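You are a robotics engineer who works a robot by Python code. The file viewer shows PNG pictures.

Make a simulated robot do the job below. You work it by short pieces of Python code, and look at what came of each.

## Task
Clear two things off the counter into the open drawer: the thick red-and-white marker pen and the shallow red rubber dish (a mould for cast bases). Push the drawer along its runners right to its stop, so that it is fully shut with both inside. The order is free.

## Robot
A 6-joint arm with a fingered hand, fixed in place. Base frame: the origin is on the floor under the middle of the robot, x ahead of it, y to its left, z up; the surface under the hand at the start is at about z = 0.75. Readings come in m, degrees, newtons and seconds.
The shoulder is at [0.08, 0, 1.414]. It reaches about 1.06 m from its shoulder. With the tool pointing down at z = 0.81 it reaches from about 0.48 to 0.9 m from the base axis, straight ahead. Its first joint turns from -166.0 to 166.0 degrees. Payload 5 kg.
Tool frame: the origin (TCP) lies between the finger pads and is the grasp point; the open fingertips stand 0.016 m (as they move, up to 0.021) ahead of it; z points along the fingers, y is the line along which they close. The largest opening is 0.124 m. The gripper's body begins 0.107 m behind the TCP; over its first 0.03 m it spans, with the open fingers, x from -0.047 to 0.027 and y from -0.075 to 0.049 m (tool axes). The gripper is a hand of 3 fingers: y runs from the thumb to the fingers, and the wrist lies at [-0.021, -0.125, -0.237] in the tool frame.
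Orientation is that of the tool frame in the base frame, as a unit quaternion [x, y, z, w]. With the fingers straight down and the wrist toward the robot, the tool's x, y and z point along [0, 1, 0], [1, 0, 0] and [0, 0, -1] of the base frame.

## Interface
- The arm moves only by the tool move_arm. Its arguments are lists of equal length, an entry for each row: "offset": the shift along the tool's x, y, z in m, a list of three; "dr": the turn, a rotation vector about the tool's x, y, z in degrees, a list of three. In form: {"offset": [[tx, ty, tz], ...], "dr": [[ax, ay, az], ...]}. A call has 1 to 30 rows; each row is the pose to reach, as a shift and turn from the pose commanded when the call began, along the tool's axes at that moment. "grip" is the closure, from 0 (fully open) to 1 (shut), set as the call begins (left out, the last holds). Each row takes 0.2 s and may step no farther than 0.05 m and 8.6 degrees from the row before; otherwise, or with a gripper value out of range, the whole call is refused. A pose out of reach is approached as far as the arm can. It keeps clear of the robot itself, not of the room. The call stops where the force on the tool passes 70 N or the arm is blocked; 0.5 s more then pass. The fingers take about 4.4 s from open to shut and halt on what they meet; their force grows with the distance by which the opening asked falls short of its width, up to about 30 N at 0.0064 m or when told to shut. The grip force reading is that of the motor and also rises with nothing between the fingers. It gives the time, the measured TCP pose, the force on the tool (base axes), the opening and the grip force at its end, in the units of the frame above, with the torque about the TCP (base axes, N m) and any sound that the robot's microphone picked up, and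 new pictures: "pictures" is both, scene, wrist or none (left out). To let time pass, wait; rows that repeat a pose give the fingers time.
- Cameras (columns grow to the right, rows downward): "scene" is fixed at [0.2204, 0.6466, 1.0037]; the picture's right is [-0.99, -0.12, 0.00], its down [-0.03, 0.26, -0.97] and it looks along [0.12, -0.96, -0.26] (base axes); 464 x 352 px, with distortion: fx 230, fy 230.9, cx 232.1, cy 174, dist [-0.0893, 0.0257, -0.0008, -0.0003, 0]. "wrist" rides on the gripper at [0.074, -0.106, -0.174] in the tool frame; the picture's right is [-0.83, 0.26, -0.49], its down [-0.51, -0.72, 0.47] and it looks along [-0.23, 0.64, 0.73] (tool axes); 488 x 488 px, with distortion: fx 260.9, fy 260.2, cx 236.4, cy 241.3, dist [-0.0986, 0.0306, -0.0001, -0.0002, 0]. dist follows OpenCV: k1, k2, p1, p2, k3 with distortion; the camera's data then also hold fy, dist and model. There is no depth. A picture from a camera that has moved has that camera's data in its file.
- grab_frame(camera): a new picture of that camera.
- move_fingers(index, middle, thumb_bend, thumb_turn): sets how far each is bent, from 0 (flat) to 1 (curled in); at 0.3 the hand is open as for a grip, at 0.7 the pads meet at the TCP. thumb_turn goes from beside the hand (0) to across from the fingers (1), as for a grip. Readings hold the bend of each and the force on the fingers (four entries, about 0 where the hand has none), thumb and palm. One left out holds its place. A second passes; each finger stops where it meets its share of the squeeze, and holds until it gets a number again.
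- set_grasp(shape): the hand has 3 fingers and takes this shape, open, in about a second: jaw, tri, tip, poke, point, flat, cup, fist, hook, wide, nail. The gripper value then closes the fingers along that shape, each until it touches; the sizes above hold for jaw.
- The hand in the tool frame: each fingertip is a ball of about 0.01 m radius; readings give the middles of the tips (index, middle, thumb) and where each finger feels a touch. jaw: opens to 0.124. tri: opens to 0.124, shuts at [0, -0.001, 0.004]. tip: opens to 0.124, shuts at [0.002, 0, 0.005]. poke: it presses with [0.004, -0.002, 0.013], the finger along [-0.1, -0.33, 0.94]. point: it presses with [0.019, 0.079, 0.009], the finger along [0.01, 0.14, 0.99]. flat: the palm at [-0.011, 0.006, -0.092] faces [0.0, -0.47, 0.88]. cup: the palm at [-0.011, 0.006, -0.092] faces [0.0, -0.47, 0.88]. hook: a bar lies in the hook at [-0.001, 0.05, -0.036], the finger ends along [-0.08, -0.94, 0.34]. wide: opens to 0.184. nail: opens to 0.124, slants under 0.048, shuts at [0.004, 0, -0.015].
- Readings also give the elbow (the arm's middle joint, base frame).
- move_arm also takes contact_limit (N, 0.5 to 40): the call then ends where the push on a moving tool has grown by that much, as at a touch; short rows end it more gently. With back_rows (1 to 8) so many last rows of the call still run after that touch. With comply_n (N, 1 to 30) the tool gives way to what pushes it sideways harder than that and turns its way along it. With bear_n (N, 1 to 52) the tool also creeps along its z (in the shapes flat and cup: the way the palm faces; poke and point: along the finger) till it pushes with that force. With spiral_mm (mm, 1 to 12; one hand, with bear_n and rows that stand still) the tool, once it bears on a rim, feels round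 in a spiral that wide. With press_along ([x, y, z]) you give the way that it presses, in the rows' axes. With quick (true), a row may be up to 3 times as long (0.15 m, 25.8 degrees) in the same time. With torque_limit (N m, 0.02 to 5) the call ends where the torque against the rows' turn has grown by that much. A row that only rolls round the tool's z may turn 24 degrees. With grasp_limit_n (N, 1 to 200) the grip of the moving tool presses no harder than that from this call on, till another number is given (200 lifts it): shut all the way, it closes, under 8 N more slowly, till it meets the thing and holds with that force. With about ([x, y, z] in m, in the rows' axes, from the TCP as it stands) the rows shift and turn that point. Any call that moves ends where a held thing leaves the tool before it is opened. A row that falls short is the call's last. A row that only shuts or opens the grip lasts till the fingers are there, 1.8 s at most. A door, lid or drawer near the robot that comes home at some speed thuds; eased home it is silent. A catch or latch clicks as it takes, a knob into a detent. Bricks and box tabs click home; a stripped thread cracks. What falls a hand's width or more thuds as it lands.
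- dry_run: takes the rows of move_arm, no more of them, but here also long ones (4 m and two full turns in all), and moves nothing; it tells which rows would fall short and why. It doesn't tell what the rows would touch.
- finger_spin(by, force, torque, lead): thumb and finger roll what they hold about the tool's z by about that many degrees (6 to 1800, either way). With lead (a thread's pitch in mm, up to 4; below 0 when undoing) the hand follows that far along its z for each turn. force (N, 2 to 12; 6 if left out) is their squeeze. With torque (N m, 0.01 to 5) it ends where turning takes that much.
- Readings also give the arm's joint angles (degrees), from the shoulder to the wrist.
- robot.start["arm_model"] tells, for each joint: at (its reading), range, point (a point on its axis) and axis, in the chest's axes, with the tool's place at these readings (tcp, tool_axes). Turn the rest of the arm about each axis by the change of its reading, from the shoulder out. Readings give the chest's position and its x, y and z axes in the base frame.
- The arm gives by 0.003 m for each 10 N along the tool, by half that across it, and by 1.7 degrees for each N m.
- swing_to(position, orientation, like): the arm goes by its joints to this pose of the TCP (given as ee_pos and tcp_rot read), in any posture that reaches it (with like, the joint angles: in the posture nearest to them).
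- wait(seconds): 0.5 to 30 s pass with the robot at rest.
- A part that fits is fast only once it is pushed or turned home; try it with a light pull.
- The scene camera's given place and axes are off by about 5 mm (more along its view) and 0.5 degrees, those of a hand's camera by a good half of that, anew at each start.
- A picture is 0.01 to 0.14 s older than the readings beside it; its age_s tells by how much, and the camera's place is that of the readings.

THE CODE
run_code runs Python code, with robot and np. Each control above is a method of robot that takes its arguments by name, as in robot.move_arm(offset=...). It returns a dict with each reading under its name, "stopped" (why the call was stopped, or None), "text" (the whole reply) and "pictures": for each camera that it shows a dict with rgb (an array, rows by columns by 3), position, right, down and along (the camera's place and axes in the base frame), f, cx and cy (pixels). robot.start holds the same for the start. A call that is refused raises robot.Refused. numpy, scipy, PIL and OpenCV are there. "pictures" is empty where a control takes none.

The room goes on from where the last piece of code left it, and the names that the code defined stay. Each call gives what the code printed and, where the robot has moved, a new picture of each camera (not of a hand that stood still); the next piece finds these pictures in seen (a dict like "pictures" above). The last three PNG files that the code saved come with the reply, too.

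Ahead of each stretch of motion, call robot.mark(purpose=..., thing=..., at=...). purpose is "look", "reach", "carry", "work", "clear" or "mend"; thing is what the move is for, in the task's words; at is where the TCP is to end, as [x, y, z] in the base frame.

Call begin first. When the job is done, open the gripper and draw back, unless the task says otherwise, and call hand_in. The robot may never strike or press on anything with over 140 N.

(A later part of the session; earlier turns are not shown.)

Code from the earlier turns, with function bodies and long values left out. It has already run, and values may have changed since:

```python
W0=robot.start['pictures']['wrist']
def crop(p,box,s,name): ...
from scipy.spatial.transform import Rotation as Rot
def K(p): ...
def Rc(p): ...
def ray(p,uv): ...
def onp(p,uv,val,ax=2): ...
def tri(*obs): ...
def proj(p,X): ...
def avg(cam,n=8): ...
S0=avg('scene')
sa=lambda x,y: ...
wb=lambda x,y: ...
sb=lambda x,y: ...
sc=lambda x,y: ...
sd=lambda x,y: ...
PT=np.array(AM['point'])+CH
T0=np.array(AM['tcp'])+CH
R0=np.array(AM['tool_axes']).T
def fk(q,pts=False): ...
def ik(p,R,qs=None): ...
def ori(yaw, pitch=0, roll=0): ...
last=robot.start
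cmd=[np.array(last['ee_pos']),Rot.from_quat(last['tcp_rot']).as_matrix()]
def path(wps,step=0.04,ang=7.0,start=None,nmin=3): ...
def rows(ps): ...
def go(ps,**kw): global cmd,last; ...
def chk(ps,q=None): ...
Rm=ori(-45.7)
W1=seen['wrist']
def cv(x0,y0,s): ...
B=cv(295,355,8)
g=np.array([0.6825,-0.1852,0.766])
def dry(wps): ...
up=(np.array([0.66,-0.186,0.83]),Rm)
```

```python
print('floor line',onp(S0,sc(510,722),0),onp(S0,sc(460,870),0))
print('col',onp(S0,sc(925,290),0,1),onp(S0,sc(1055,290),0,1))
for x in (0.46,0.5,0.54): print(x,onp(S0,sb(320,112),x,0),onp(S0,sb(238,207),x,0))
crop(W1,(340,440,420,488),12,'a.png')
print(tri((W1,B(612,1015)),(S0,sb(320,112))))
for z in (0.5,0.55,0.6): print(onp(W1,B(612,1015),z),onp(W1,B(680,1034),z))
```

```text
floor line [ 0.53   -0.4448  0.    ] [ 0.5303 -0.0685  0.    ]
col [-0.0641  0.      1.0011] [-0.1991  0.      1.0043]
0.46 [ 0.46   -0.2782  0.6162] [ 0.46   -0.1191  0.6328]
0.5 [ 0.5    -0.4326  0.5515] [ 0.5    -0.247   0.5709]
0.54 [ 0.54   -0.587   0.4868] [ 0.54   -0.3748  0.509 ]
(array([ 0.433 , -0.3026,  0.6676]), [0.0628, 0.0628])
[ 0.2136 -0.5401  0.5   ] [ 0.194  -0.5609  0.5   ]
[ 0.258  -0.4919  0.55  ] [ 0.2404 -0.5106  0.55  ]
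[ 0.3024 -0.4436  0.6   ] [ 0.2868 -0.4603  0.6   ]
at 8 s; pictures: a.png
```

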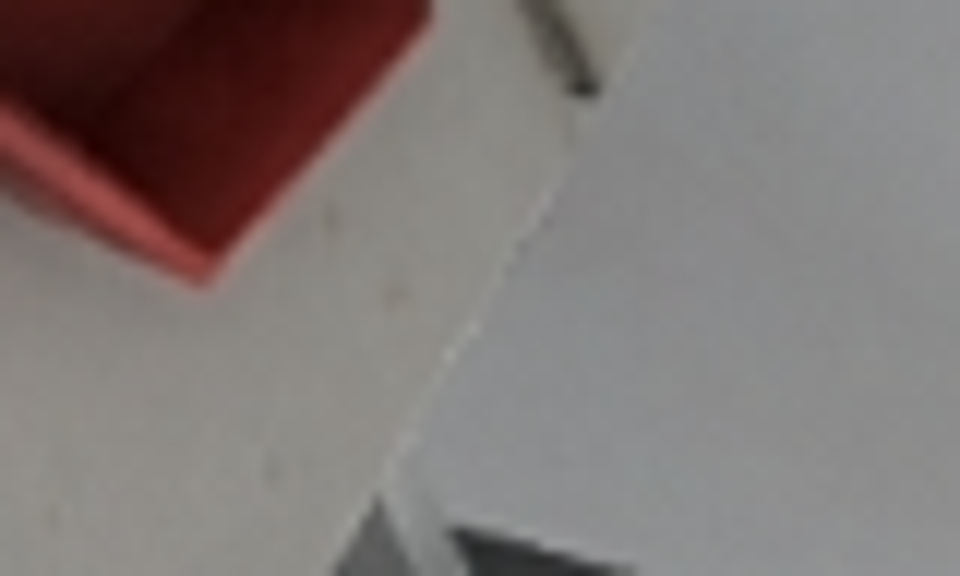

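```python
def short(t): return t.split('\n')[0][:110]
for yaw in (0,20,45,70,90):
    w=[up,(np.array([0.5,-0.25,0.83]),ori((yaw-45)/2)),(np.array([0.34,-0.25,0.8]),ori(yaw)),(np.array([0.31,-0.075,0.62]),ori(yaw)),(np.array([0.31,-0.075,0.54]),ori(yaw))]
    q,e=ik(*w[-1]);print('B',yaw,short(dry(w)),q.round(0),fk(q,True)[2][3].round(3))
for yaw in (0,-20,-45,-70,-90):
    w=[up,(np.array([0.5,-0.25,0.83]),ori((yaw-45)/2)),(np.array([0.35,-0.28,0.8]),ori(yaw)),(np.array([0.31,-0.275,0.68]),ori(yaw)),(np.array([0.30,-0.275,0.54]),ori(yaw))]
    q,e=ik(*w[-1]);print('A',yaw,short(dry(w)),q.round(0),fk(q,True)[2][3].round(3))
# what would the wrist camera see
RCT=cmd[1].T@Rc(seen['wrist']);PCT=cmd[1].T@(seen['wrist']['position']-cmd[0])
def vcam(p,R):
    d=dict(W1);M=R@RCT;d.update(position=np.array(p)+R@PCT,right=M[:,0],down=M[:,1],along=M[:,2]);return d
pts=[(0.307,-0.168,0.55),(0.303,0.023,0.55),(0.47,-0.32,0.6),(0.21,-0.33,0.6),(0.3,-0.275,0.53),(0.4,-0.05,0.53),(0.4,-0.28,0.53)]
for yaw in (-20,-45,-70,-90): print(yaw,proj(vcam((0.32,-0.28,0.7),ori(yaw)),pts).round(0).tolist())
```

```text
B 0 every row is in reach [ 42. -25.   0.  80.  45. -35. -76.] [-0.022  0.092  1.02 ]
B 20 every row is in reach [ 49. -20.   0.  77.  45. -52. -96.] [0.011 0.079 1.011]
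B 45 every row is in reach [  49.  -14.    0.   73.   40.  -68. -112.] [0.042 0.043 1.001]
B 70 would fall short: row 3, 4 (row 3: joint 5 at its end (1 is at the shoulder); short by 0.03 m and 11.0 degrees [  44.   -7.    0.   67.   34.  -79. -126.] [0.072 0.007 0.997]
B 90 would fall short: row 3, 4 (row 3: joint 5 at its end (1 is at the shoulder); short by 0.065 m and 27.0 degree [  38.   -2.    0.   62.   28.  -85. -137.] [ 0.098 -0.015  0.997]
A 0 every row is in reach [ 72.  -4.   0.  64.  44. -56. -96.] [ 0.084 -0.012  0.997]
A -20 every row is in reach [ 69.  -9.   0.  69.  43. -42. -78.] [0.07  0.026 0.998]
A -45 every row is in reach [ 60. -14.   0.  73.  22. -24. -32.] [0.049 0.053 1.002]
A -70 every row is in reach [ 46. -15.   0.  74. -31. -28.  48.] [0.034 0.047 1.002]
A -90 every row is in reach [ 37. -12.   0.  71. -44. -44.  81.] [0.042 0.028 1.   ]
-20 [[79.0, 333.0], [-259.0, 325.0], [225.0, 222.0], [237.0, 434.0], [170.0, 349.0], [-11.0, 242.0], [179.0, 278.0]]
-45 [[86.0, 380.0], [-839.0, 862.0], [181.0, 207.0], [268.0, 398.0], [176.0, 350.0], [-85.0, 337.0], [155.0, 279.0]]
-70 [[115.0, 419.0], [-1121.0, 1945.0], [131.0, 209.0], [281.0, 356.0], [183.0, 348.0], [-131.0, 496.0], [133.0, 290.0]]
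-90 [[149.0, 435.0], [-313.0, 1598.0], [90.0, 227.0], [280.0, 323.0], [187.0, 344.0], [-92.0, 630.0], [119.0, 306.0]]
at 8 s; pictures: scene, wrist
```

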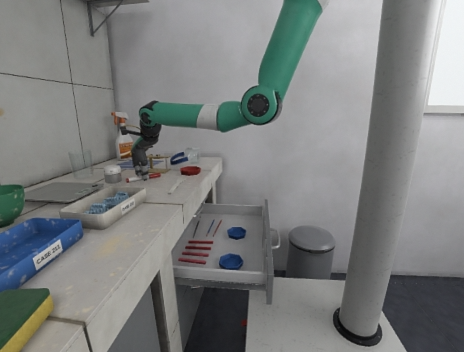

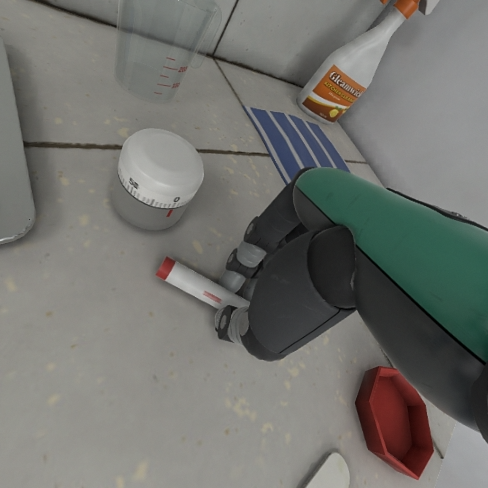

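```python
wps=[(np.array([0.681,-0.185,0.795]),Rm),(np.array([0.64,-0.19,0.835]),Rm),(np.array([0.5,-0.245,0.84]),Rm),(np.array([0.375,-0.295,0.81]),Rm),(np.array([0.325,-0.29,0.72]),Rm)]
ps=path(wps,step=0.035)
t=dry(ps);print(len(ps),t)
if t.startswith('every'):
    robot.mark(purpose='carry',thing='red-and-white marker pen',at=[0.31,-0.275,0.55])
    r=go(ps)
```

```text
15 every row is in reach
fingertips at the last pose, as now bent (base frame): [[0.338, -0.292, 0.716], [0.322, -0.31, 0.716], [0.311, -0.276, 0.718]]
t: 11.1
ee_pos: [0.3261, -0.2881, 0.7205]
tcp_rot: [0.926, 0.378, -0.001, 0.0]
contact_force: [-0.2, 0.1, -0.5]
ft_torque: [0.0, -0.01, -0.04]
grip_width: 0.0125
grasp_force: 9.2
shape: jaw
bend: [0.69, 0.68, 0.64, 1.0]
finger forces: [5.2, 2.9, 0.1, 0.0, 7.7, 0.0]
fingertips: [[0.0078, 0.0124, 0.0048], [-0.0164, 0.0126, 0.0057], [-0.0001, -0.0199, 0.003]]
touch: [[0.0074, 0.0047, 0.0061], [-0.0154, 0.0048, 0.0061], [-0.0003, -0.0119, 0.0053]]
joint angles: [56.3, -20.6, 0.0, 108.6, 8.0, -51.7, -13.7]
elbow: [0.0194, 0.0901, 1.0097]
joints allow a turn about the tool's z of: [120.0, -120.0]
chest position: [0.0009, -0.0015, 1.4134]
chest axes: [[1.0, 0.0, 0.0], [0.0, 1.0, 0.0], [0.0, 0.0, 1.0]]
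at 11 s; pictures: scene, wrist
```

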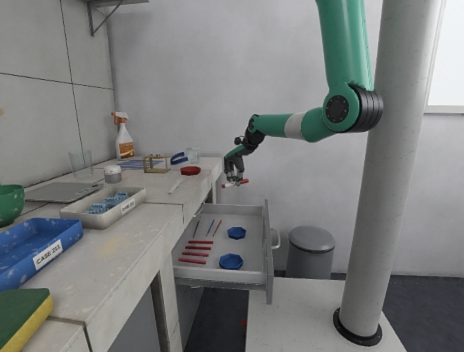

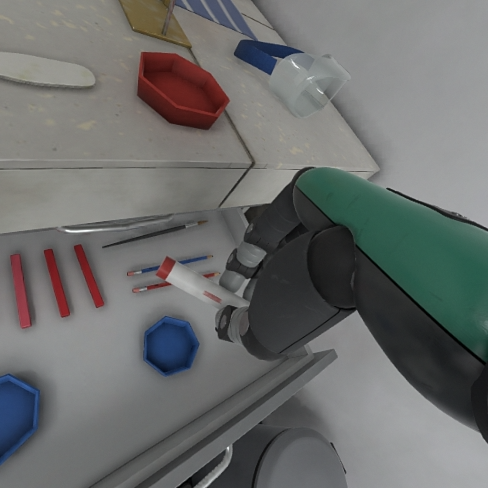

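```python
W3=seen['wrist'];S3=seen['scene']
crop(W3,(0,188,360,488),3.5,'a.png')
```

```text
at 11 s; pictures: a.png
```

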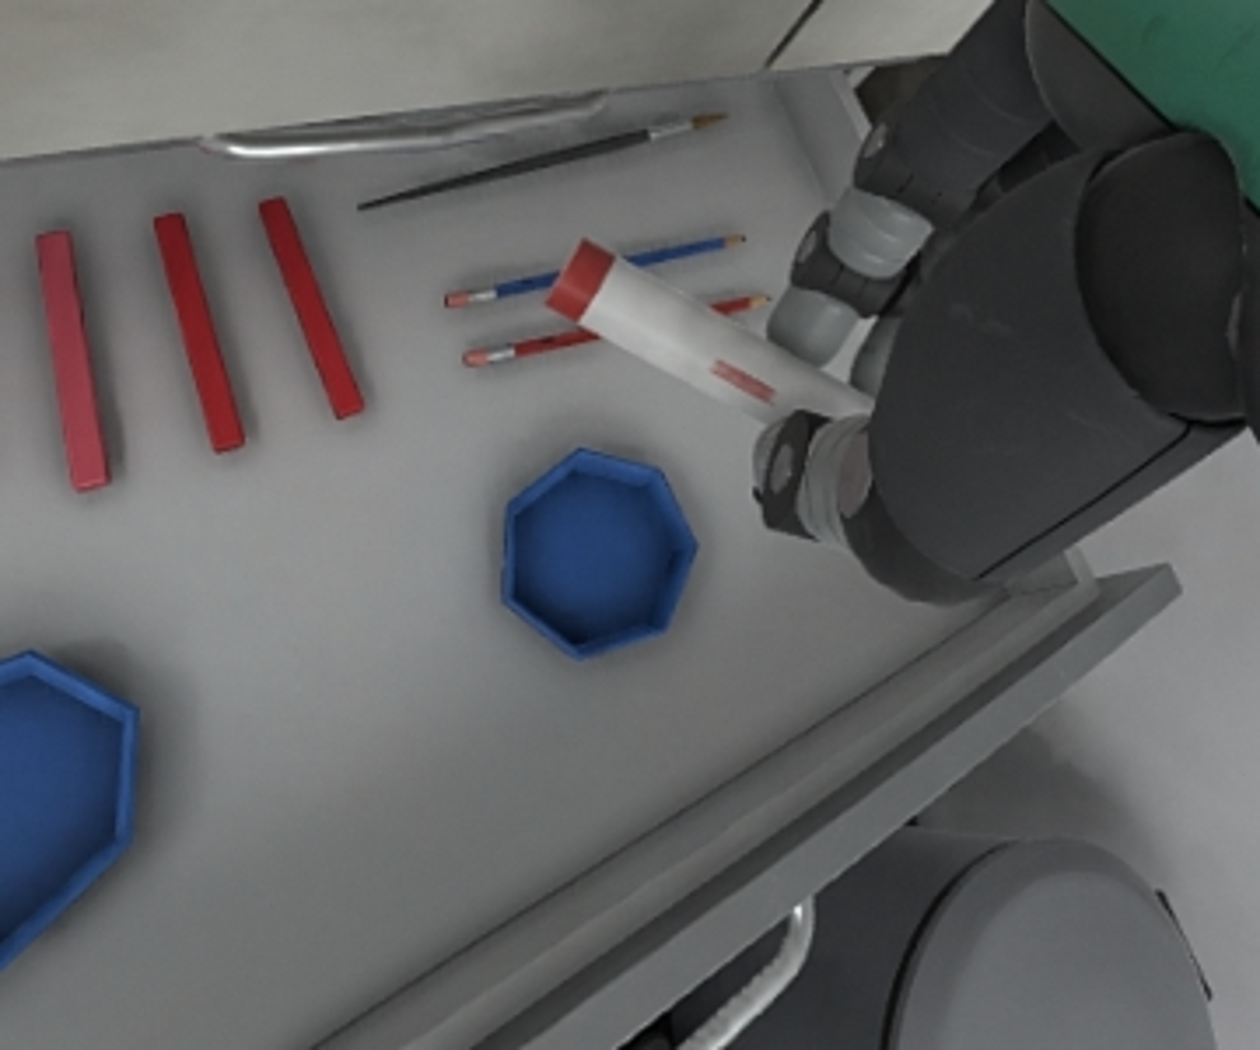

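```python
D=cv(0,188,3.5)
for n,a,b in [('red eraser',(465,360),(387,370)),('red tip',(770,299),(457,236)),('blue eraser',(446,301),(333,370)),('blue tip',(745,239),(396,232)),('brush end',(358,208),(227,381)),('wax1 f',(349,412),(385,416)),('wax1 b',(272,202),(188,412)),('wax2 f',(229,445),(367,464)),('wax3 f',(92,484),(349,517)),('blue1',(594,554),(573,333)),('front top far',(1176,578),(810,75)),('side/front',(1090,585),(785,127)),('handle far',(803,935),(880,315)),('upper handle',(232,150),(238,207))]:
    print(n,tri((W3,D(*a)),(S0,sb(*b))))
```

```text
red eraser (array([ 0.426 , -0.283 ,  0.4556]), [0.0012, 0.0012])
red tip (array([ 0.414 , -0.4584,  0.4565]), [0.0019, 0.0019])
blue eraser (array([ 0.4584, -0.2839,  0.4525]), [0.0011, 0.0011])
blue tip (array([ 0.4551, -0.46  ,  0.4557]), [0.0027, 0.0027])
brush end (array([ 0.5139, -0.2556,  0.4571]), [0.0009, 0.0009])
wax1 f (array([ 0.4154, -0.227 ,  0.46  ]), [0.0012, 0.0012])
wax1 b (array([ 0.5248, -0.219 ,  0.4577]), [0.0016, 0.0016])
wax2 f (array([ 0.4153, -0.1795,  0.4601]), [0.001, 0.001])
wax3 f (array([ 0.4145, -0.132 ,  0.46  ]), [0.0007, 0.0007])
blue1 (array([ 0.3191, -0.3034,  0.4762]), [0.0021, 0.0021])
front top far (array([ 0.1822, -0.5642,  0.5429]), [0.0023, 0.0023])
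side/front (array([ 0.1986, -0.5294,  0.5176]), [0.0022, 0.0022])
handle far (array([ 0.1434, -0.324 ,  0.4885]), [0.0018, 0.0018])
upper handle (array([ 0.4798, -0.1935,  0.595 ]), [0.0039, 0.0039])
at 11 s; pictures: none, as the robot has not moved
```

```python
print('blue1',[onp(W3,D(*u),0.474).round(3).tolist() for u in [(580,447),(660,467),(698,545),(662,637),(578,660),(501,600),(505,505)]])
print('blue2',[onp(W3,D(*u),0.474).round(3).tolist() for u in [(30,650),(139,708),(132,843)]], onp(S0,sb(530,568),0.474))
print('far wall floor',onp(W3,D(775,85),0.452),onp(W3,D(828,200),0.452),onp(W3,D(1005,597),0.452))
print('front wall floor',onp(W3,D(310,1048),0.452),onp(W3,D(700,800),0.452))
print('front top inner',onp(W3,D(1170,565),0.543),onp(W3,D(535,1048),0.543),'outer',onp(W3,D(1183,592),0.543),onp(W3,D(615,1048),0.543))
print('handle',onp(W3,D(800,945),0.488),onp(W3,D(700,1045),0.488),onp(S0,sb(905,455),0.488),onp(S0,sb(860,462),0.488))
n=onp(S0,sb(843,677),0.543);print('front near top',n,'bottom',onp(S0,sb(832,915),n[1],1))
print('counter edge',onp(W3,(254,165),0.75),onp(W3,(0,163),0.75),'under',onp(W3,D(765,70),0.445,0),onp(W3,D(0,160),0.445,0))
for yaw in (-20,-45,-70,-90):
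  for p in [(0.30,-0.42,0.467),(0.3,-0.40,0.467)]:
    w=[(np.array([p[0],p[1],0.6]),ori(yaw)),(np.array(p),ori(yaw))]
    q,e=ik(*w[-1],last['joint angles']);print('A',yaw,p,short(dry(w)),q.round(0),round(e,3))
for yaw in (-10,0,20,45):
  for p in [(0.31,-0.185,0.467),(0.24,-0.25,0.467),(0.385,-0.36,0.467)]:
    w=[(np.array([p[0],p[1],0.6]),ori(yaw)),(np.array(p),ori(yaw))]
    q,e=ik(*w[-1],last['joint angles']);print('B',yaw,p,short(dry(w)),q.round(0),round(e,3))
```

```text
blue1 [[0.365, -0.315, 0.474], [0.343, -0.349, 0.474], [0.302, -0.352, 0.474], [0.272, -0.32, 0.474], [0.279, -0.282, 0.474], [0.314, -0.26, 0.474], [0.351, -0.275, 0.474]]
blue2 [[0.36, -0.108, 0.474], [0.328, -0.134, 0.474], [0.288, -0.125, 0.474]] [ 0.3174 -0.0833  0.474 ]
far wall floor [ 0.5574 -0.5355  0.452 ] [ 0.4666 -0.5346  0.452 ] [ 0.2006 -0.5279  0.452 ]
front wall floor [ 0.2002 -0.1584  0.452 ] [ 0.1995 -0.3177  0.452 ]
front top inner [ 0.187  -0.5662  0.543 ] [ 0.1866 -0.2118  0.543 ] outer [ 0.1719 -0.5657  0.543 ] [ 0.1725 -0.2329  0.543 ]
handle [ 0.139 -0.322  0.488] [ 0.1342 -0.2719  0.488 ] [ 0.1396 -0.1776  0.488 ] [ 0.1624 -0.1688  0.488 ]
front near top [0.1802 0.0642 0.543 ] bottom [0.1783 0.0642 0.4298]
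counter edge [ 0.4368 -0.3502  0.75  ] [ 0.4354 -0.1527  0.75  ] under [ 0.445  -0.3587  0.6605] [ 0.445  -0.1392  0.6569]
A -20 (0.3, -0.42, 0.467) would fall short: row 2 (row 2: the arm is stretched; short by 0.034 m and 0.0 degrees; no clear posture reach [  76.   24.    0.   12.   70.  -30. -116.] 0.028
A -20 (0.3, -0.4, 0.467) would fall short: row 2 (row 2: the arm is stretched; short by 0.023 m and 0.0 degrees; no clear posture reach [  75.   23.    0.   12.   71.  -30. -117.] 0.019
A -45 (0.3, -0.42, 0.467) would fall short: row 2 (row 2: the arm is stretched; short by 0.011 m and 0.0 degrees; no clear posture reach [  71.   22.    0.   12.   93.  -15. -115.] 0.01
A -45 (0.3, -0.4, 0.467) every row is in reach [  70.   20.    0.   12.   98.  -15. -119.] 0.002
A -70 (0.3, -0.42, 0.467) would fall short: row 2 (row 2: the arm is stretched; short by 0.008 m and 0.0 degrees; another posture of the [  63.   21.    0.   12. -138.   -6.  144.] 0.002
A -70 (0.3, -0.4, 0.467) would fall short: row 2 (row 2: the arm is stretched; short by 0.004 m and 0.0 degrees; another posture of the [ 62.  13.   0.  25. -73.  -5.  80.] 0.0
A -90 (0.3, -0.42, 0.467) would fall short: row 2 (row 2: the arm is stretched; short by 0.007 m and 0.0 degrees; no clear posture reach [ 56.  21.   0.  12. -88. -19. 116.] 0.006
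A -90 (0.3, -0.4, 0.467) every row is in reach [ 54.  17.   0.  19. -79. -21. 109.] 0.0
B -10 (0.31, -0.185, 0.467) every row is in reach [ 61.  -8.   0.  52.  59. -33. -99.] 0.0
B -10 (0.24, -0.25, 0.467) every row is in reach [  83.   -2.    0.   46.   54.  -45. -112.] 0.0
B -10 (0.385, -0.36, 0.467) would fall short: row 2 (row 2: the arm is stretched; short by 0.03 m and 0.0 degrees; no clear posture reache [  63.   24.    0.   12.   72.  -29. -115.] 0.025
B 0 (0.31, -0.185, 0.467) every row is in reach [  63.   -5.    0.   49.   56.  -40. -106.] 0.0
B 0 (0.24, -0.25, 0.467) every row is in reach [  83.    1.    0.   42.   51.  -51. -118.] 0.0
B 0 (0.385, -0.36, 0.467) would fall short: row 2 (row 2: the arm is stretched; short by 0.044 m and 0.0 degrees; no clear posture reach [  64.   25.    0.   12.   65.  -34. -118.] 0.033
B 20 (0.31, -0.185, 0.467) every row is in reach [  64.    1.    0.   42.   50.  -51. -119.] 0.0
B 20 (0.24, -0.25, 0.467) every row is in reach [  81.    9.    0.   31.   44.  -58. -131.] 0.0
B 20 (0.385, -0.36, 0.467) would fall short: row 2 (row 2: the arm is stretched; short by 0.073 m and 0.0 degrees; no clear posture reach [  64.   27.    0.   12.   54.  -44. -125.] 0.052
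B 45 (0.31, -0.185, 0.467) every row is in reach [  61.   12.    0.   26.   42.  -59. -136.] 0.0
B 45 (0.24, -0.25, 0.467) would fall short: row 2 (row 2: the arm is stretched; short by 0.008 m and 0.0 degrees; no clear posture reach [  76.   21.    0.   12.   37.  -59. -148.] 0.008
B 45 (0.385, -0.36, 0.467) would fall short: row 2 (row 2: the arm is stretched; short by 0.114 m and 0.0 degrees; no clear posture reach [  62.   29.    0.   12.   42.  -53. -136.] 0.074
at 11 s; pictures: scene, wrist
```

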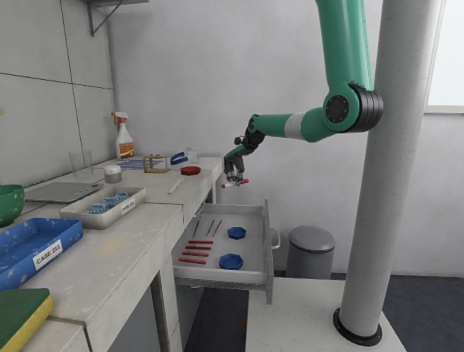

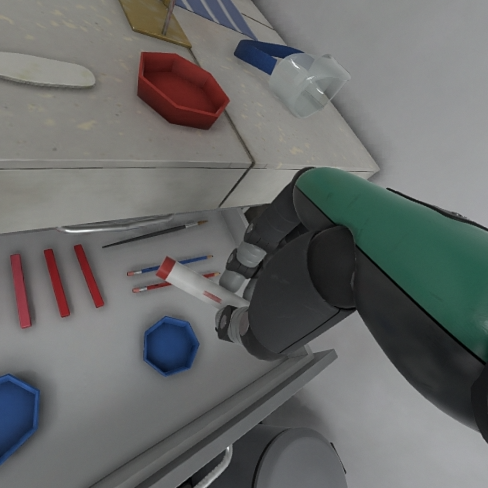

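```python
b1=np.array([0.318,-0.3075])
SH=PT[1]
def wristd(p,R):
    w=np.array(p)+R@(R0.T@(PT[5]-T0));return np.linalg.norm(w-SH)
res=[]
for yaw in (-30,-38,-45.7,-55,-80,-90,-100,-110):
    R=ori(yaw);best=[]
    for x in np.arange(0.24,0.31,0.005):
        for y in np.arange(-0.43,-0.38,0.005):
            p=np.array([x,y,0.463])
            m=np.array([p+R@[s,-0.003,0] for s in np.linspace(-0.065,0.061,15)])
            th=p+R@[0,-0.032,0]
            cl=min((np.linalg.norm(m[:,:2]-b1,axis=1)-0.047-0.009).min(),m[:,0].min()-0.009-0.2,np.linalg.norm(th[:2]-b1)-0.047-0.012)
            best.append((cl,x,y))
    for cl,x,y in sorted(best,reverse=True):
        q,e=ik(np.array([x,y,0.463]),R,[65,5,0,40,70,-25,-90] if yaw>-60 else [55,5,0,40,-70,-25,90])
        if e<2e-4 and q[3]>18: print(yaw,round(cl,3),round(x,3),round(y,3),q.round(0));break
```

```text
-38 -0.009 0.245 -0.385 [  81.   15.    0.   20.   76.  -25. -111.]
-45.7 -0.008 0.25 -0.395 [  78.   14.    0.   21.   80.  -19. -106.]
-55 0.004 0.27 -0.405 [  72.   16.    0.   19.   95.  -10. -109.]
-80 0.015 0.29 -0.405 [ 60.  16.   0.  19. -93. -12. 109.]
-90 0.01 0.285 -0.4 [ 56.  16.   0.  19. -82. -20. 110.]
-100 0.003 0.275 -0.39 [ 53.  15.   0.  21. -73. -27. 111.]
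-110 -0.009 0.26 -0.385 [ 52.  15.   0.  20. -69. -33. 117.]
at 11 s; pictures: none, as the robot has not moved
```

```python
Rp=ori(-82)
wps=[(np.array([0.298,-0.385,0.61]),ori(-72)),(np.array([0.289,-0.403,0.54]),Rp),(np.array([0.289,-0.403,0.492]),Rp)]
ps=path(wps,step=0.028,ang=5)
chk(ps)
t=dry(ps+[(np.array([0.289,-0.403,0.463]),Rp)]);print(len(ps),t)
if t.startswith('every'):
    robot.mark(purpose='carry',thing='red-and-white marker pen',at=[0.289,-0.403,0.468])
    r=go(ps)
```

```text
[ 0.322 -0.303  0.711] [ 57. -20.   0. 106.   7. -50. -12.] 0.0 elb [0.03 0.08 1.01] wr [ 0.22 -0.22  0.95]
[ 0.317 -0.322  0.695] [ 59. -18.   0. 102.   5. -48.  -8.] 0.0 elb [0.04 0.07 1.01] wr [ 0.22 -0.24  0.93]
[ 0.311 -0.343  0.675] [ 60. -15.   0.  97.   2. -45.  -3.] 0.0 elb [0.04 0.06 1.  ] wr [ 0.23 -0.25  0.91]
[ 0.306 -0.361  0.653] [ 60. -13.   0.  92.  -2. -42.   4.] 0.0 elb [0.05 0.05 1.  ] wr [ 0.23 -0.26  0.89]
[ 0.302 -0.375  0.63 ] [ 60. -11.   0.  86.  -7. -39.  12.] 0.0 elb [0.06 0.03 1.  ] wr [ 0.23 -0.27  0.87]
[ 0.297 -0.386  0.606] [ 60.  -8.   0.  80. -13. -36.  21.] 0.0 elb [0.07 0.02 1.  ] wr [ 0.24 -0.27  0.84]
[ 0.293 -0.396  0.58 ] [ 60.  -6.   0.  73. -19. -33.  29.] 0.0 elb [0.08 0.   1.  ] wr [ 0.24 -0.28  0.82]
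[ 0.289 -0.402  0.552] [ 59.  -3.   0.  65. -26. -29.  40.] 0.0 elb [ 0.09 -0.02  1.  ] wr [ 0.25 -0.28  0.79]
[ 0.289 -0.403  0.523] [ 59.   1.   0.  55. -34. -25.  50.] 0.0 elb [ 0.1  -0.04  1.  ] wr [ 0.25 -0.28  0.76]
[ 0.289 -0.403  0.502] [ 59.   4.   0.  47. -41. -21.  58.] 0.0 elb [ 0.12 -0.06  1.  ] wr [ 0.25 -0.28  0.74]
[ 0.289 -0.403  0.492] [ 59.   6.   0.  42. -46. -19.  64.] 0.0 elb [ 0.12 -0.07  1.  ] wr [ 0.25 -0.28  0.73]
11 every row is in reach
fingertips at the last pose, as now bent (base frame): [[0.297, -0.413, 0.459], [0.274, -0.418, 0.459], [0.285, -0.384, 0.461]]
t: 13.7
ee_pos: [0.2867, -0.4038, 0.4935]
tcp_rot: [0.998, 0.069, -0.002, 0.002]
contact_force: [0.5, -1.2, 0.5]
ft_torque: [-0.02, 0.0, -0.03]
grip_width: 0.0125
grasp_force: 10.8
shape: jaw
bend: [0.69, 0.68, 0.64, 1.0]
finger forces: [5.1, 3.3, 0.1, 0.1, 8.4, 0.0]
fingertips: [[0.0078, 0.0124, 0.0048], [-0.0152, 0.0115, 0.0043], [0.0012, -0.0192, 0.0029]]
touch: [[0.0085, 0.0048, 0.0059], [-0.0146, 0.006, 0.006], [0.001, -0.0121, 0.0061]]
joint angles: [58.8, 5.5, 0.0, 43.2, -46.3, -19.6, 63.4]
elbow: [0.123, -0.0675, 1.003]
joints allow a turn about the tool's z of: [40.0, 0.0]
chest position: [0.0009, -0.0016, 1.4134]
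chest axes: [[1.0, 0.0, 0.0], [0.0, 1.0, 0.0001], [0.0, -0.0001, 1.0]]
at 14 s; pictures: scene, wrist
```

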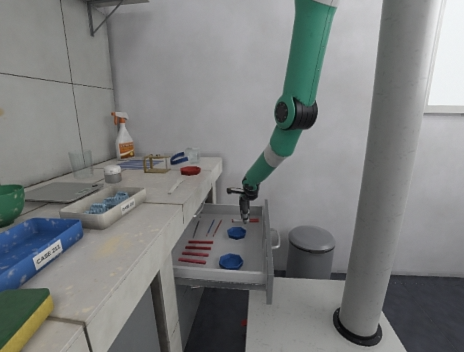

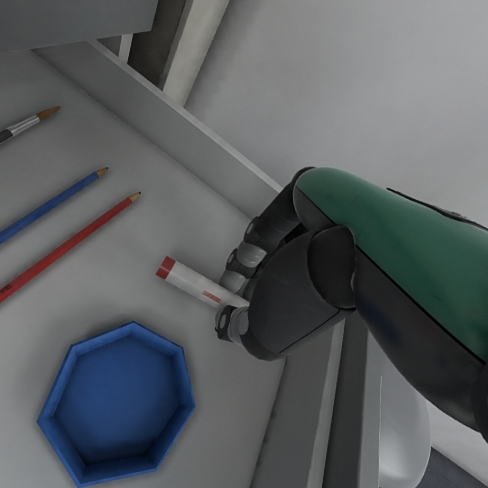

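```python
W4=seen['wrist']
a=tri((W4,(141,192)),(W3,D(770,299)));print(a,tri((W4,(108,168)),(W3,D(745,239))),tri((W4,(60,107)),(W3,D(727,117))))
print('blue1',tri((W4,(183,347)),(W3,D(698,545))),tri((W4,(133,321)),(W3,D(660,467))))
print('front wall',onp(W4,(250,486),0.452),onp(W4,(285,362),0.452))
print('upper front corner',onp(W4,(152,31),-0.565,1))
if 0.45<a[0][2]<0.461:
    r=go([(np.array([0.289,-0.403,z]),Rp) for z in (0.485,0.479,0.475,0.472,0.470,0.468,0.466,0.464)],contact_limit=2.5)
```

```text
(array([ 0.4128, -0.456 ,  0.4587]), [0.0015, 0.0015]) (array([ 0.4509, -0.4536,  0.4618]), [0.0019, 0.0019]) (array([ 0.5317, -0.4766,  0.4639]), [0.0016, 0.0016])
blue1 (array([ 0.3027, -0.3517,  0.4726]), [0.0015, 0.0015]) (array([ 0.3433, -0.3443,  0.482 ]), [0.0017, 0.0017])
front wall [ 0.2011 -0.296   0.452 ] [ 0.2012 -0.3979  0.452 ]
upper front corner [ 0.51   -0.565   0.5429]
t: 15.8
ee_pos: [0.2887, -0.4039, 0.4706]
tcp_rot: [0.998, 0.069, -0.003, 0.001]
contact_force: [0.9, -0.9, 3.2]
ft_torque: [0.0, 0.0, 0.0]
grip_width: 0.0125
grasp_force: 9.8
shape: jaw
bend: [0.7, 0.69, 0.63, 1.0]
finger forces: [5.4, 3.7, 0.0, 0.0, 9.6, 0.1]
fingertips: [[0.0085, 0.0115, 0.0028], [-0.0152, 0.0115, 0.0043], [0.0002, -0.0198, 0.0035]]
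touch: [[0.008, 0.0038, 0.0059], [-0.0141, 0.0039, 0.0061], [0.0004, -0.013, 0.0063]]
joint angles: [58.8, 11.8, 0.0, 28.1, -69.8, -15.0, 88.0]
elbow: [0.1433, -0.1041, 1.0134]
joints allow a turn about the tool's z of: [20.0, 0.0]
chest position: [0.0008, -0.0015, 1.4134]
chest axes: [[1.0, 0.0, 0.0001], [0.0, 1.0, 0.0], [-0.0001, 0.0, 1.0]]
stopped in row 7: the force on the tool changed by as much as was asked; the commanded pose now lies on the row's line, as far along as the tool got
at 16 s; pictures: scene, wrist
```

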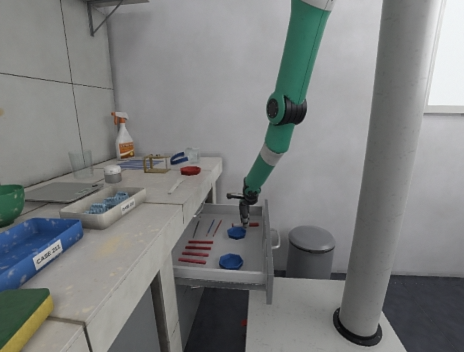

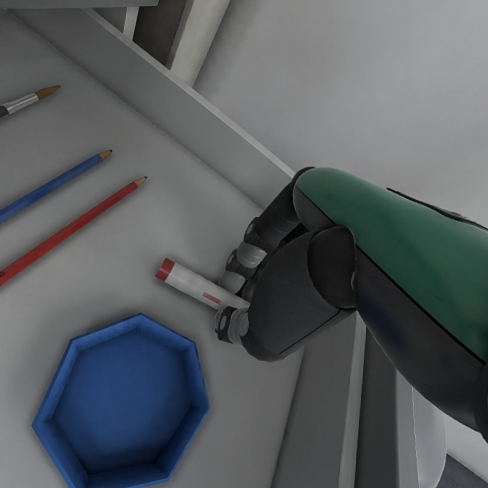

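```python
robot.mark(purpose='clear',thing='red-and-white marker pen',at=[0.289,-0.403,0.55])
p=cmd[0].copy();R=cmd[1]
r=go([(p+[0,0,0.0005],R),(p+[0,0,0.001],R),(p+[0,0,0.001],R),(p+[0,0,0.001],R)],grip=0.73)
```

```text
t: 17.9
ee_pos: [0.2863, -0.4024, 0.4713]
tcp_rot: [0.998, 0.069, -0.002, 0.002]
contact_force: [0.1, 0.6, -0.2]
mean force: [0.11, 0.01, 0.15]
ft_torque: [-0.02, 0.01, 0.01]
grip_width: 0.0323
grasp_force: 0.1
shape: jaw
bend: [0.59, 0.59, 0.6, 1.0]
finger forces: [0.0, 0.1, 0.1, 0.0, 0.0, 0.0]
fingertips: [[0.0071, 0.0272, 0.0046], [-0.0144, 0.0258, 0.005], [0.0008, -0.0282, 0.004]]
joint angles: [58.8, 11.2, 0.0, 29.4, -68.2, -15.2, 86.3]
elbow: [0.1427, -0.1041, 1.01]
joints allow a turn about the tool's z of: [20.0, 0.0]
chest position: [0.0009, -0.0015, 1.4134]
chest axes: [[1.0, 0.0, 0.0], [0.0, 1.0, 0.0], [0.0, 0.0, 1.0]]
at 18 s; pictures: scene, wrist
```

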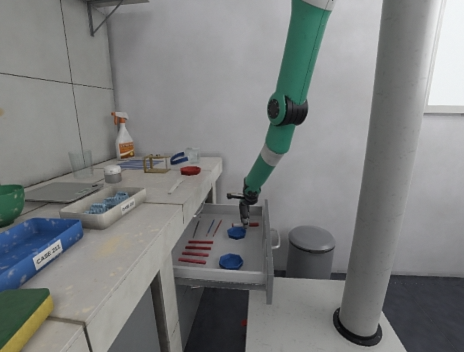

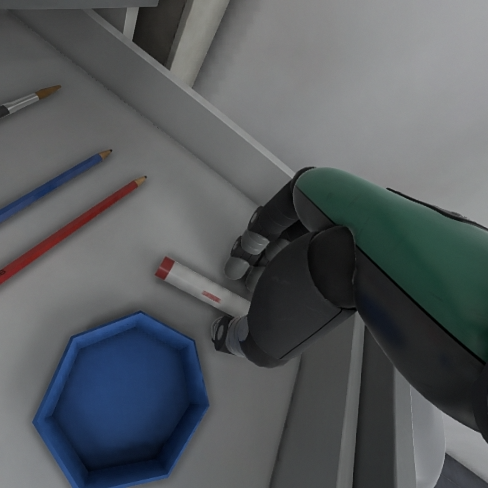

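```python
print('brass top',[onp(W0,wb(*u),0.825).round(3) for u in [(343,817),(380,830)]],'base',onp(W3,(190,46),0.753),onp(W3,(133,28),0.753))
print('strap',[onp(W0,wb(*u),0.76).round(3) for u in [(463,880),(478,955),(490,820)]],onp(W3,(270,75),0.75),onp(W3,(297,116),0.75))
crop(W3,(125,35,245,140),8,'a.png')
Vw=np.array([onp(W3,u,0.772) for u in [(141,52),(175,54),(211,75),(229,101),(215,115),(175,105),(140,75)]]);c=Vw.mean(0)
print(c,np.linalg.norm(Vw-c,axis=1),np.degrees(np.arctan2(*(Vw-c).T[[1,0]])))
Rd=ori(-57);dc=np.array([0.517,-0.2955,0.768]);gd=dc+0.004*Rd[:,0]
print(gd+Rd@[0.009,0.091,0],gd+Rd@[-0.016,0.091,0])
```

```text
brass top [array([ 0.616, -0.302,  0.825]), array([ 0.616, -0.327,  0.825])] base [ 0.6328 -0.3529  0.753 ] [ 0.6311 -0.2801  0.753 ]
strap [array([ 0.61 , -0.427,  0.76 ]), array([ 0.569, -0.453,  0.76 ]), array([ 0.655, -0.438,  0.76 ])] [ 0.6354 -0.5053  0.75  ] [ 0.5383 -0.5003  0.75  ]
[ 0.5165 -0.2943  0.772 ] [0.0455 0.0454 0.0459 0.0459 0.044  0.0443 0.0445] [  46.8735   -6.6442  -58.7249 -110.059  -161.6955  147.184    96.6995]
[ 0.5775 -0.3647  0.768 ] [ 0.5565 -0.3784  0.768 ]
at 18 s; pictures: a.png
```

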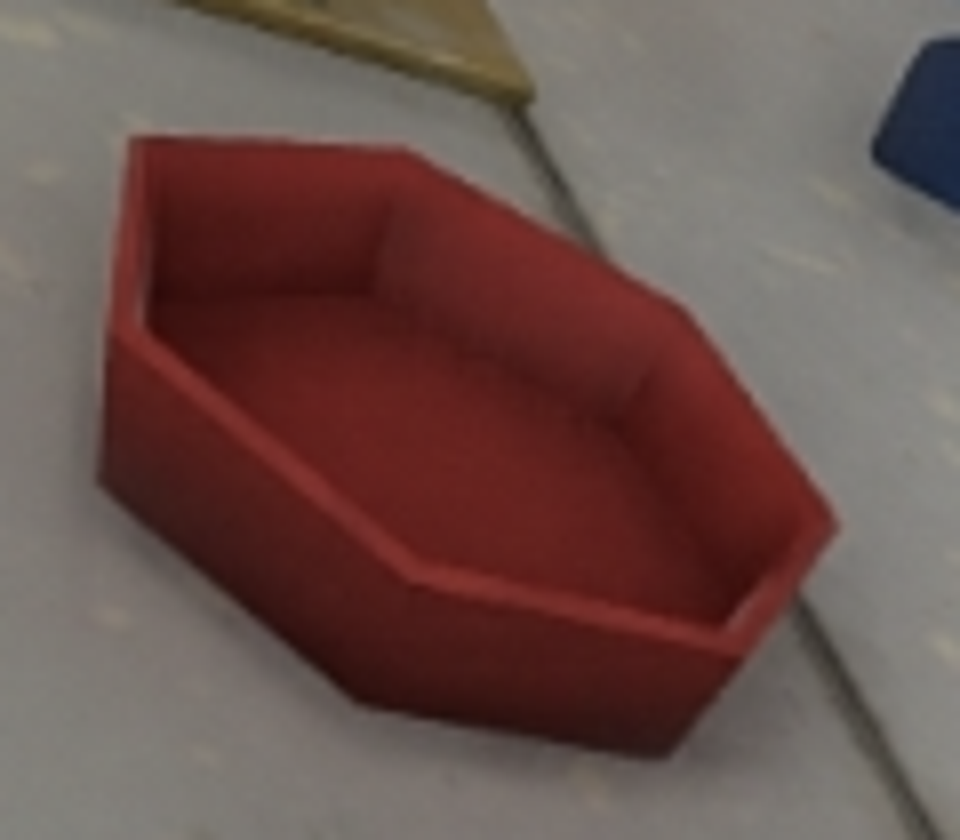

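```python
p=cmd[0].copy();R=cmd[1]
wps=[(np.array([0.305,-0.37,0.68]),ori(-72)),(np.array([0.36,-0.325,0.805]),ori(-63)),(np.array([0.46,-0.30,0.835]),Rd),(gd+[0,0,0.042],Rd)]
lift=[(p+[0,0,d],R) for d in (0.01,0.028,0.05)]
t=dry(lift+path(wps,start=lift[-1],step=0.038));print(t)
if t.startswith('every'):
    robot.mark(purpose='clear',thing='red-and-white marker pen',at=lift[-1][0].tolist())
    r=go(lift)
    robot.mark(purpose='reach',thing='shallow red rubber dish',at=gd.tolist())
    r=go(path(wps,step=0.038),grip=0.06)
```

```text
every row is in reach
fingertips at the last pose, as now bent (base frame): [[0.539, -0.31, 0.806], [0.519, -0.322, 0.806], [0.502, -0.268, 0.807]]
t: 18.8
ee_pos: [0.2872, -0.4025, 0.5206]
tcp_rot: [0.998, 0.069, -0.002, 0.001]
contact_force: [-0.4, 0.4, -0.1]
ft_torque: [0.01, 0.0, 0.04]
grip_width: 0.0323
grasp_force: 0.0
shape: jaw
bend: [0.59, 0.59, 0.6, 1.0]
finger forces: [0.0, 0.0, 0.1, 0.0, 0.1, 0.0]
fingertips: [[0.0071, 0.0272, 0.0046], [-0.0144, 0.0258, 0.005], [0.0008, -0.0282, 0.004]]
joint angles: [58.8, 0.9, 0.0, 54.7, -35.0, -25.0, 51.2]
elbow: [0.1042, -0.0429, 0.9969]
joints allow a turn about the tool's z of: [60.0, 0.0]
chest position: [0.0009, -0.0016, 1.4134]
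chest axes: [[1.0, 0.0, 0.0], [0.0, 1.0, 0.0], [0.0, 0.0, 1.0]]
t: 22.0
ee_pos: [0.5188, -0.292, 0.8092]
tcp_rot: [0.959, 0.285, 0.0, -0.001]
contact_force: [0.4, -1.0, 0.4]
ft_torque: [0.0, 0.03, 0.0]
grip_width: 0.1158
grasp_force: 0.0
shape: jaw
bend: [0.32, 0.32, 0.34, 0.98]
finger forces: [0.1, 0.0, 0.0, 0.0, 0.0, 0.0]
fingertips: [[0.0091, 0.0682, 0.0057], [-0.0142, 0.0678, 0.0043], [-0.0004, -0.0695, 0.0028]]
joint angles: [29.6, -0.2, 0.0, 103.9, -16.9, -70.9, 28.2]
elbow: [0.1127, -0.0193, 1.0001]
joints allow a turn about the tool's z of: [80.0, -150.0]
chest position: [0.0008, -0.0015, 1.4134]
chest axes: [[1.0, 0.0, 0.0001], [0.0, 1.0, 0.0], [-0.0001, 0.0, 1.0]]
at 22 s; pictures: scene, wrist
```

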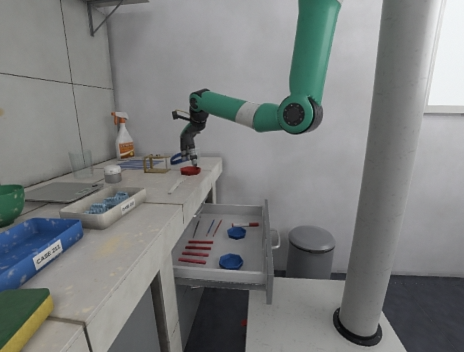

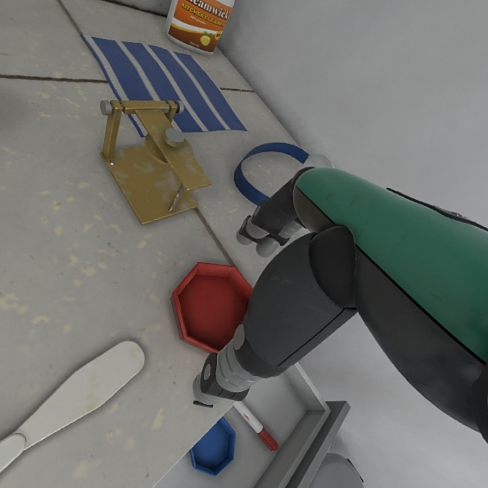

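```python
W5=seen['wrist']
V5=np.array([onp(W5,u,0.772) for u in [(198,262),(234,265),(173,293),(184,335)]]);print(V5)
ang=np.radians([45.8,-5.6,97.3,148.7]);c5=(V5[:,:2]-0.046*np.c_[np.cos(ang),np.sin(ang)]).mean(0);print(c5)
if np.linalg.norm(c5-dc[:2])<0.005:
    dc[:2]=(c5+dc[:2])/2;gd=dc+0.0035*Rd[:,0]
    robot.mark(purpose='reach',thing='shallow red rubber dish',at=gd.tolist())
    r=go([(gd+[0,0,d],Rd) for d in (0.03,0.016,0.005,0)])
    r=go([(gd,Rd)]*4,grip=1.0,grasp_limit_n=9)
```

```text
[[ 0.5634 -0.2969  0.772 ]
 [ 0.5438 -0.3317  0.772 ]
 [ 0.5487 -0.2587  0.772 ]
 [ 0.5139 -0.2477  0.772 ]]
[ 0.5343 -0.3082]
at 22 s; pictures: none, as the robot has not moved
```

```python
ang=np.radians([-5.6,-57,45.8,97.3]);c5=(V5[:,:2]-0.046*np.c_[np.cos(ang),np.sin(ang)]).mean(0);print(c5)
if np.linalg.norm(c5-dc[:2])<0.005:
    dc[:2]=(c5+dc[:2])/2;gd=dc+0.003*Rd[:,0]
    robot.mark(purpose='reach',thing='shallow red rubber dish',at=gd.tolist())
    r=go([(gd+[0,0,d],Rd) for d in (0.03,0.016,0.005,0)])
    r=go([(gd,Rd)]*4,grip=1.0,grasp_limit_n=9)
```

```text
[ 0.5182 -0.2926]
t: 23.1
ee_pos: [0.5173, -0.2903, 0.7671]
tcp_rot: [0.959, 0.285, 0.001, 0.0]
contact_force: [0.1, 0.5, 0.1]
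ft_torque: [-0.01, 0.02, 0.0]
grip_width: 0.1158
grasp_force: 0.1
shape: jaw
bend: [0.32, 0.32, 0.34, 0.98]
finger forces: [0.0, 0.1, 0.0, 0.1, 0.0, 0.0]
fingertips: [[0.0091, 0.0682, 0.0057], [-0.0142, 0.0678, 0.0043], [-0.0004, -0.0695, 0.0028]]
joint angles: [29.5, -0.9, 0.0, 98.1, -17.8, -64.6, 30.4]
elbow: [0.1077, -0.0147, 0.9986]
joints allow a turn about the tool's z of: [110.0, -190.0]
chest position: [0.0009, -0.0015, 1.4134]
chest axes: [[1.0, 0.0, 0.0], [0.0, 1.0, 0.0], [0.0, 0.0, 1.0]]
t: 25.7
ee_pos: [0.5173, -0.2903, 0.7672]
tcp_rot: [0.959, 0.285, 0.001, 0.0]
contact_force: [0.5, 0.0, -0.1]
mean force: [0.05, -0.13, 0.06]
ft_torque: [0.0, 0.0, -0.01]
grip_width: 0.0831
grasp_force: 9.1
shape: jaw
bend: [0.44, 0.43, 0.42, 0.99]
finger forces: [7.2, 2.5, 0.1, 0.0, 9.8, 0.0]
fingertips: [[0.0096, 0.0498, 0.0047], [-0.0156, 0.0503, 0.0049], [-0.0001, -0.0534, 0.0045]]
touch: [[0.0081, 0.0429, 0.0037], [-0.0135, 0.0446, 0.0032], [-0.0005, -0.0466, -0.001]]
joint angles: [29.5, -0.9, 0.0, 98.1, -17.7, -64.6, 30.4]
elbow: [0.1077, -0.0147, 0.9986]
joints allow a turn about the tool's z of: [110.0, -190.0]
chest position: [0.0009, -0.0015, 1.4134]
chest axes: [[1.0, 0.0, 0.0], [0.0, 1.0, 0.0], [0.0, 0.0, 1.0]]
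at 26 s; pictures: scene, wrist
```

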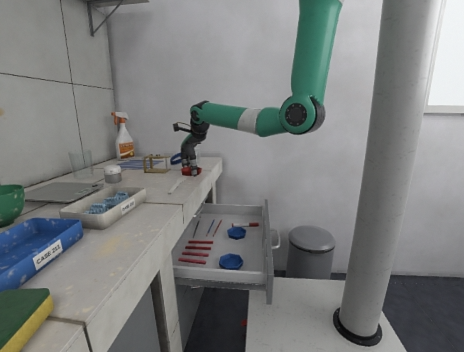

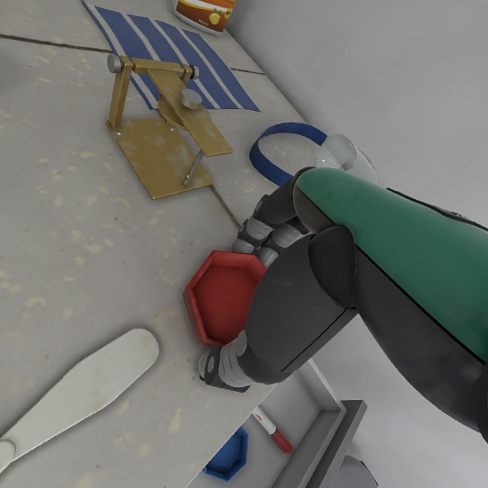

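```python
W6=seen['wrist'];G6=[np.array(last['ee_pos']),Rot.from_quat(last['tcp_rot']).as_matrix()]
Rb=ori(-8)
wps=[(gd+[-0.002,0,0.028],Rd),(np.array([0.46,-0.295,0.82]),ori(-49)),(np.array([0.35,-0.29,0.805]),ori(-32)),(np.array([0.315,-0.25,0.70]),ori(-15)),(np.array([0.31,-0.197,0.57]),Rb),(np.array([0.31,-0.194,0.512]),Rb)]
ps=path(wps,step=0.035,ang=6)
chk(ps)
t=dry(ps+[(np.array([0.31,-0.194,0.468]),Rb)]);print(len(ps),t)
if t.startswith('every'):
    robot.mark(purpose='carry',thing='shallow red rubber dish',at=[0.31,-0.194,0.473])
    r=go(ps)
```

```text
[ 0.519 -0.292  0.788] [ 29.  -1.   0. 101. -18. -68.  30.] 0.0 elb [ 0.11 -0.02  1.  ] wr [ 0.43 -0.2   1.03]
[ 0.507 -0.293  0.807] [ 31.  -2.   0. 105. -15. -69.  24.] 0.0 elb [ 0.1  -0.01  1.  ] wr [ 0.42 -0.2   1.04]
[ 0.467 -0.295  0.82 ] [ 36.  -6.   0. 112.  -9. -70.  14.] 0.0 elb [0.08 0.   1.  ] wr [ 0.37 -0.21  1.06]
[ 0.429 -0.295  0.819] [ 42. -10.   0. 116.  -2. -68.   2.] 0.0 elb [0.05 0.02 1.  ] wr [ 0.32 -0.22  1.06]
[ 0.388 -0.293  0.814] [ 49. -14.   0. 118.   7. -68. -11.] 0.0 elb [0.04 0.05 1.  ] wr [ 0.28 -0.23  1.05]
[ 0.356 -0.291  0.807] [ 56. -17.   0. 119.  14. -68. -24.] 0.0 elb [0.04 0.07 1.  ] wr [ 0.24 -0.24  1.04]
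[ 0.339 -0.285  0.793] [ 60. -18.   0. 118.  20. -69. -34.] 0.0 elb [0.04 0.08 1.01] wr [ 0.22 -0.25  1.03]
[ 0.326 -0.273  0.76 ] [ 63. -19.   0. 114.  25. -67. -45.] 0.0 elb [0.04 0.09 1.01] wr [ 0.2  -0.24  1.  ]
[ 0.317 -0.258  0.72 ] [ 65. -20.   0. 108.  29. -64. -54.] 0.0 elb [0.04 0.09 1.01] wr [ 0.19 -0.24  0.96]
[ 0.314 -0.244  0.686] [ 65. -20.   0. 103.  32. -61. -61.] 0.0 elb [0.04 0.09 1.01] wr [ 0.19 -0.23  0.92]
[ 0.312 -0.227  0.653] [ 65. -20.   0.  98.  34. -58. -66.] 0.0 elb [0.04 0.09 1.01] wr [ 0.19 -0.22  0.89]
[ 0.311 -0.211  0.62 ] [ 64. -20.   0.  92.  37. -54. -70.] 0.0 elb [0.03 0.09 1.01] wr [ 0.18 -0.21  0.86]
[ 0.31  -0.2    0.587] [ 63. -19.   0.  85.  40. -50. -76.] 0.0 elb [0.04 0.08 1.01] wr [ 0.18 -0.2   0.82]
[ 0.31  -0.196  0.552] [ 63. -16.   0.  77.  43. -46. -81.] 0.0 elb [0.04 0.07 1.  ] wr [ 0.18 -0.2   0.79]
[ 0.31  -0.194  0.525] [ 62. -14.   0.  70.  46. -42. -86.] 0.0 elb [0.05 0.05 1.  ] wr [ 0.18 -0.2   0.76]
[ 0.31  -0.194  0.512] [ 62. -13.   0.  66.  48. -41. -89.] 0.0 elb [0.06 0.04 1.  ] wr [ 0.18 -0.2   0.75]
16 every row is in reach
fingertips at the last pose, as now bent (base frame): [[0.359, -0.191, 0.463], [0.357, -0.215, 0.463], [0.255, -0.185, 0.464]]
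t: 29.4
ee_pos: [0.3081, -0.193, 0.5128]
tcp_rot: [0.755, 0.655, 0.001, -0.002]
contact_force: [-0.9, 0.2, -0.5]
ft_torque: [-0.02, 0.02, 0.01]
grip_width: 0.0836
grasp_force: 9.2
shape: jaw
bend: [0.44, 0.43, 0.43, 0.99]
finger forces: [7.1, 2.4, 0.0, 0.0, 9.7, 0.1]
fingertips: [[0.0096, 0.0498, 0.0047], [-0.0156, 0.0503, 0.0049], [-0.0001, -0.0534, 0.0045]]
touch: [[0.0082, 0.043, 0.0038], [-0.0131, 0.0445, 0.0037], [-0.0003, -0.0469, -0.0003]]
joint angles: [62.8, -12.3, 0.0, 65.9, 48.4, -41.2, -88.6]
elbow: [0.057, 0.0448, 0.9999]
joints allow a turn about the tool's z of: [20.0, -130.0]
chest position: [0.0008, -0.0015, 1.4134]
chest axes: [[1.0, -0.0001, 0.0], [0.0001, 1.0, 0.0], [0.0, 0.0, 1.0]]
at 29 s; pictures: scene, wrist
```

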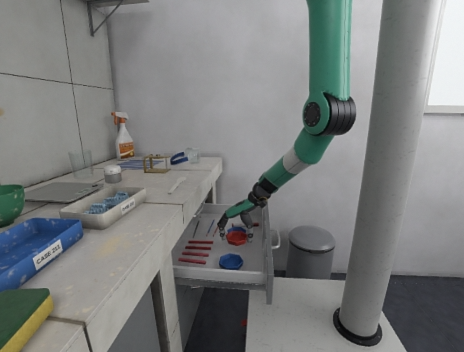

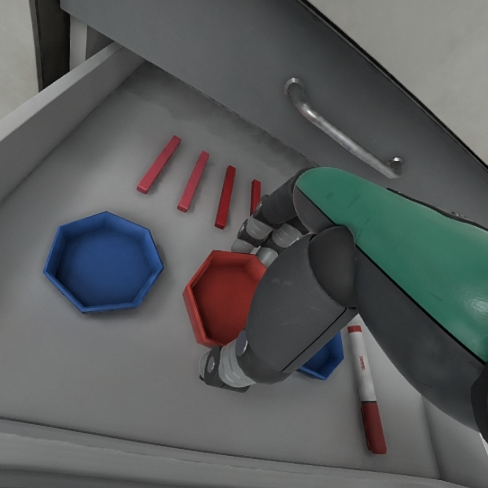

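```python
W7=seen['wrist']
Vb=np.array([onp(W7,u,0.477) for u in [(106,211),(149,231),(164,267),(139,306),(82,312),(43,270),(57,227)]]);print('blue2',Vb.mean(0),Vb[:,1].min())
Vr=np.array([onp(W7,u,0.5128+0.005) for u in [(213,250),(256,256),(183,293),(199,341)]]);print(Vr)
ang=np.radians(np.array([-5.6,-57,45.8,97.3])+49);cr=(Vr[:,:2]-0.046*np.c_[np.cos(ang),np.sin(ang)]).mean(0);print('red',cr)
mid=(Vb.mean(0)[1]+b1[1])/2;dy=np.clip(mid-cr[1],-0.006,0.006);print(mid,dy)
robot.mark(purpose='carry',thing='shallow red rubber dish',at=[0.31,-0.194+dy,0.473])
r=go([(np.array([0.31,-0.194+dy,z]),Rb) for z in (0.497,0.483,0.478,0.475,0.473,0.471,0.469,0.467)],contact_limit=2.5)
```

```text
blue2 [ 0.3133 -0.0877  0.477 ] -0.13242520403484548
[[ 0.3339 -0.1597  0.5178]
 [ 0.3467 -0.2     0.5178]
 [ 0.2897 -0.1457  0.5178]
 [ 0.2613 -0.165   0.5178]]
red [ 0.2987 -0.1917]
-0.19758036151118677 -0.005837709231262617
t: 32.2
ee_pos: [0.3099, -0.1994, 0.4717]
tcp_rot: [0.755, 0.655, 0.001, -0.002]
contact_force: [-0.4, 0.7, 0.7]
ft_torque: [0.0, -0.02, 0.01]
grip_width: 0.0831
grasp_force: 9.4
shape: jaw
bend: [0.44, 0.43, 0.43, 0.99]
finger forces: [6.5, 2.9, 0.1, 0.0, 9.3, 0.0]
fingertips: [[0.0085, 0.0505, 0.0051], [-0.0148, 0.0509, 0.0056], [-0.0003, -0.0546, 0.0026]]
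touch: [[0.0084, 0.0416, 0.0024], [-0.0123, 0.0445, 0.0033], [-0.0005, -0.0461, 0.0004]]
joint angles: [63.4, -6.1, 0.0, 51.1, 56.9, -36.4, -100.0]
elbow: [0.0766, 0.0049, 0.9986]
joints allow a turn about the tool's z of: [20.0, -50.0]
chest position: [0.0008, -0.0015, 1.4134]
chest axes: [[1.0, -0.0001, 0.0], [0.0001, 1.0, 0.0], [0.0, 0.0, 1.0]]
stopped in row 8: the force on the tool changed by as much as was asked; the commanded pose now lies on the row's line, as far along as the tool got
at 32 s; pictures: scene, wrist
```

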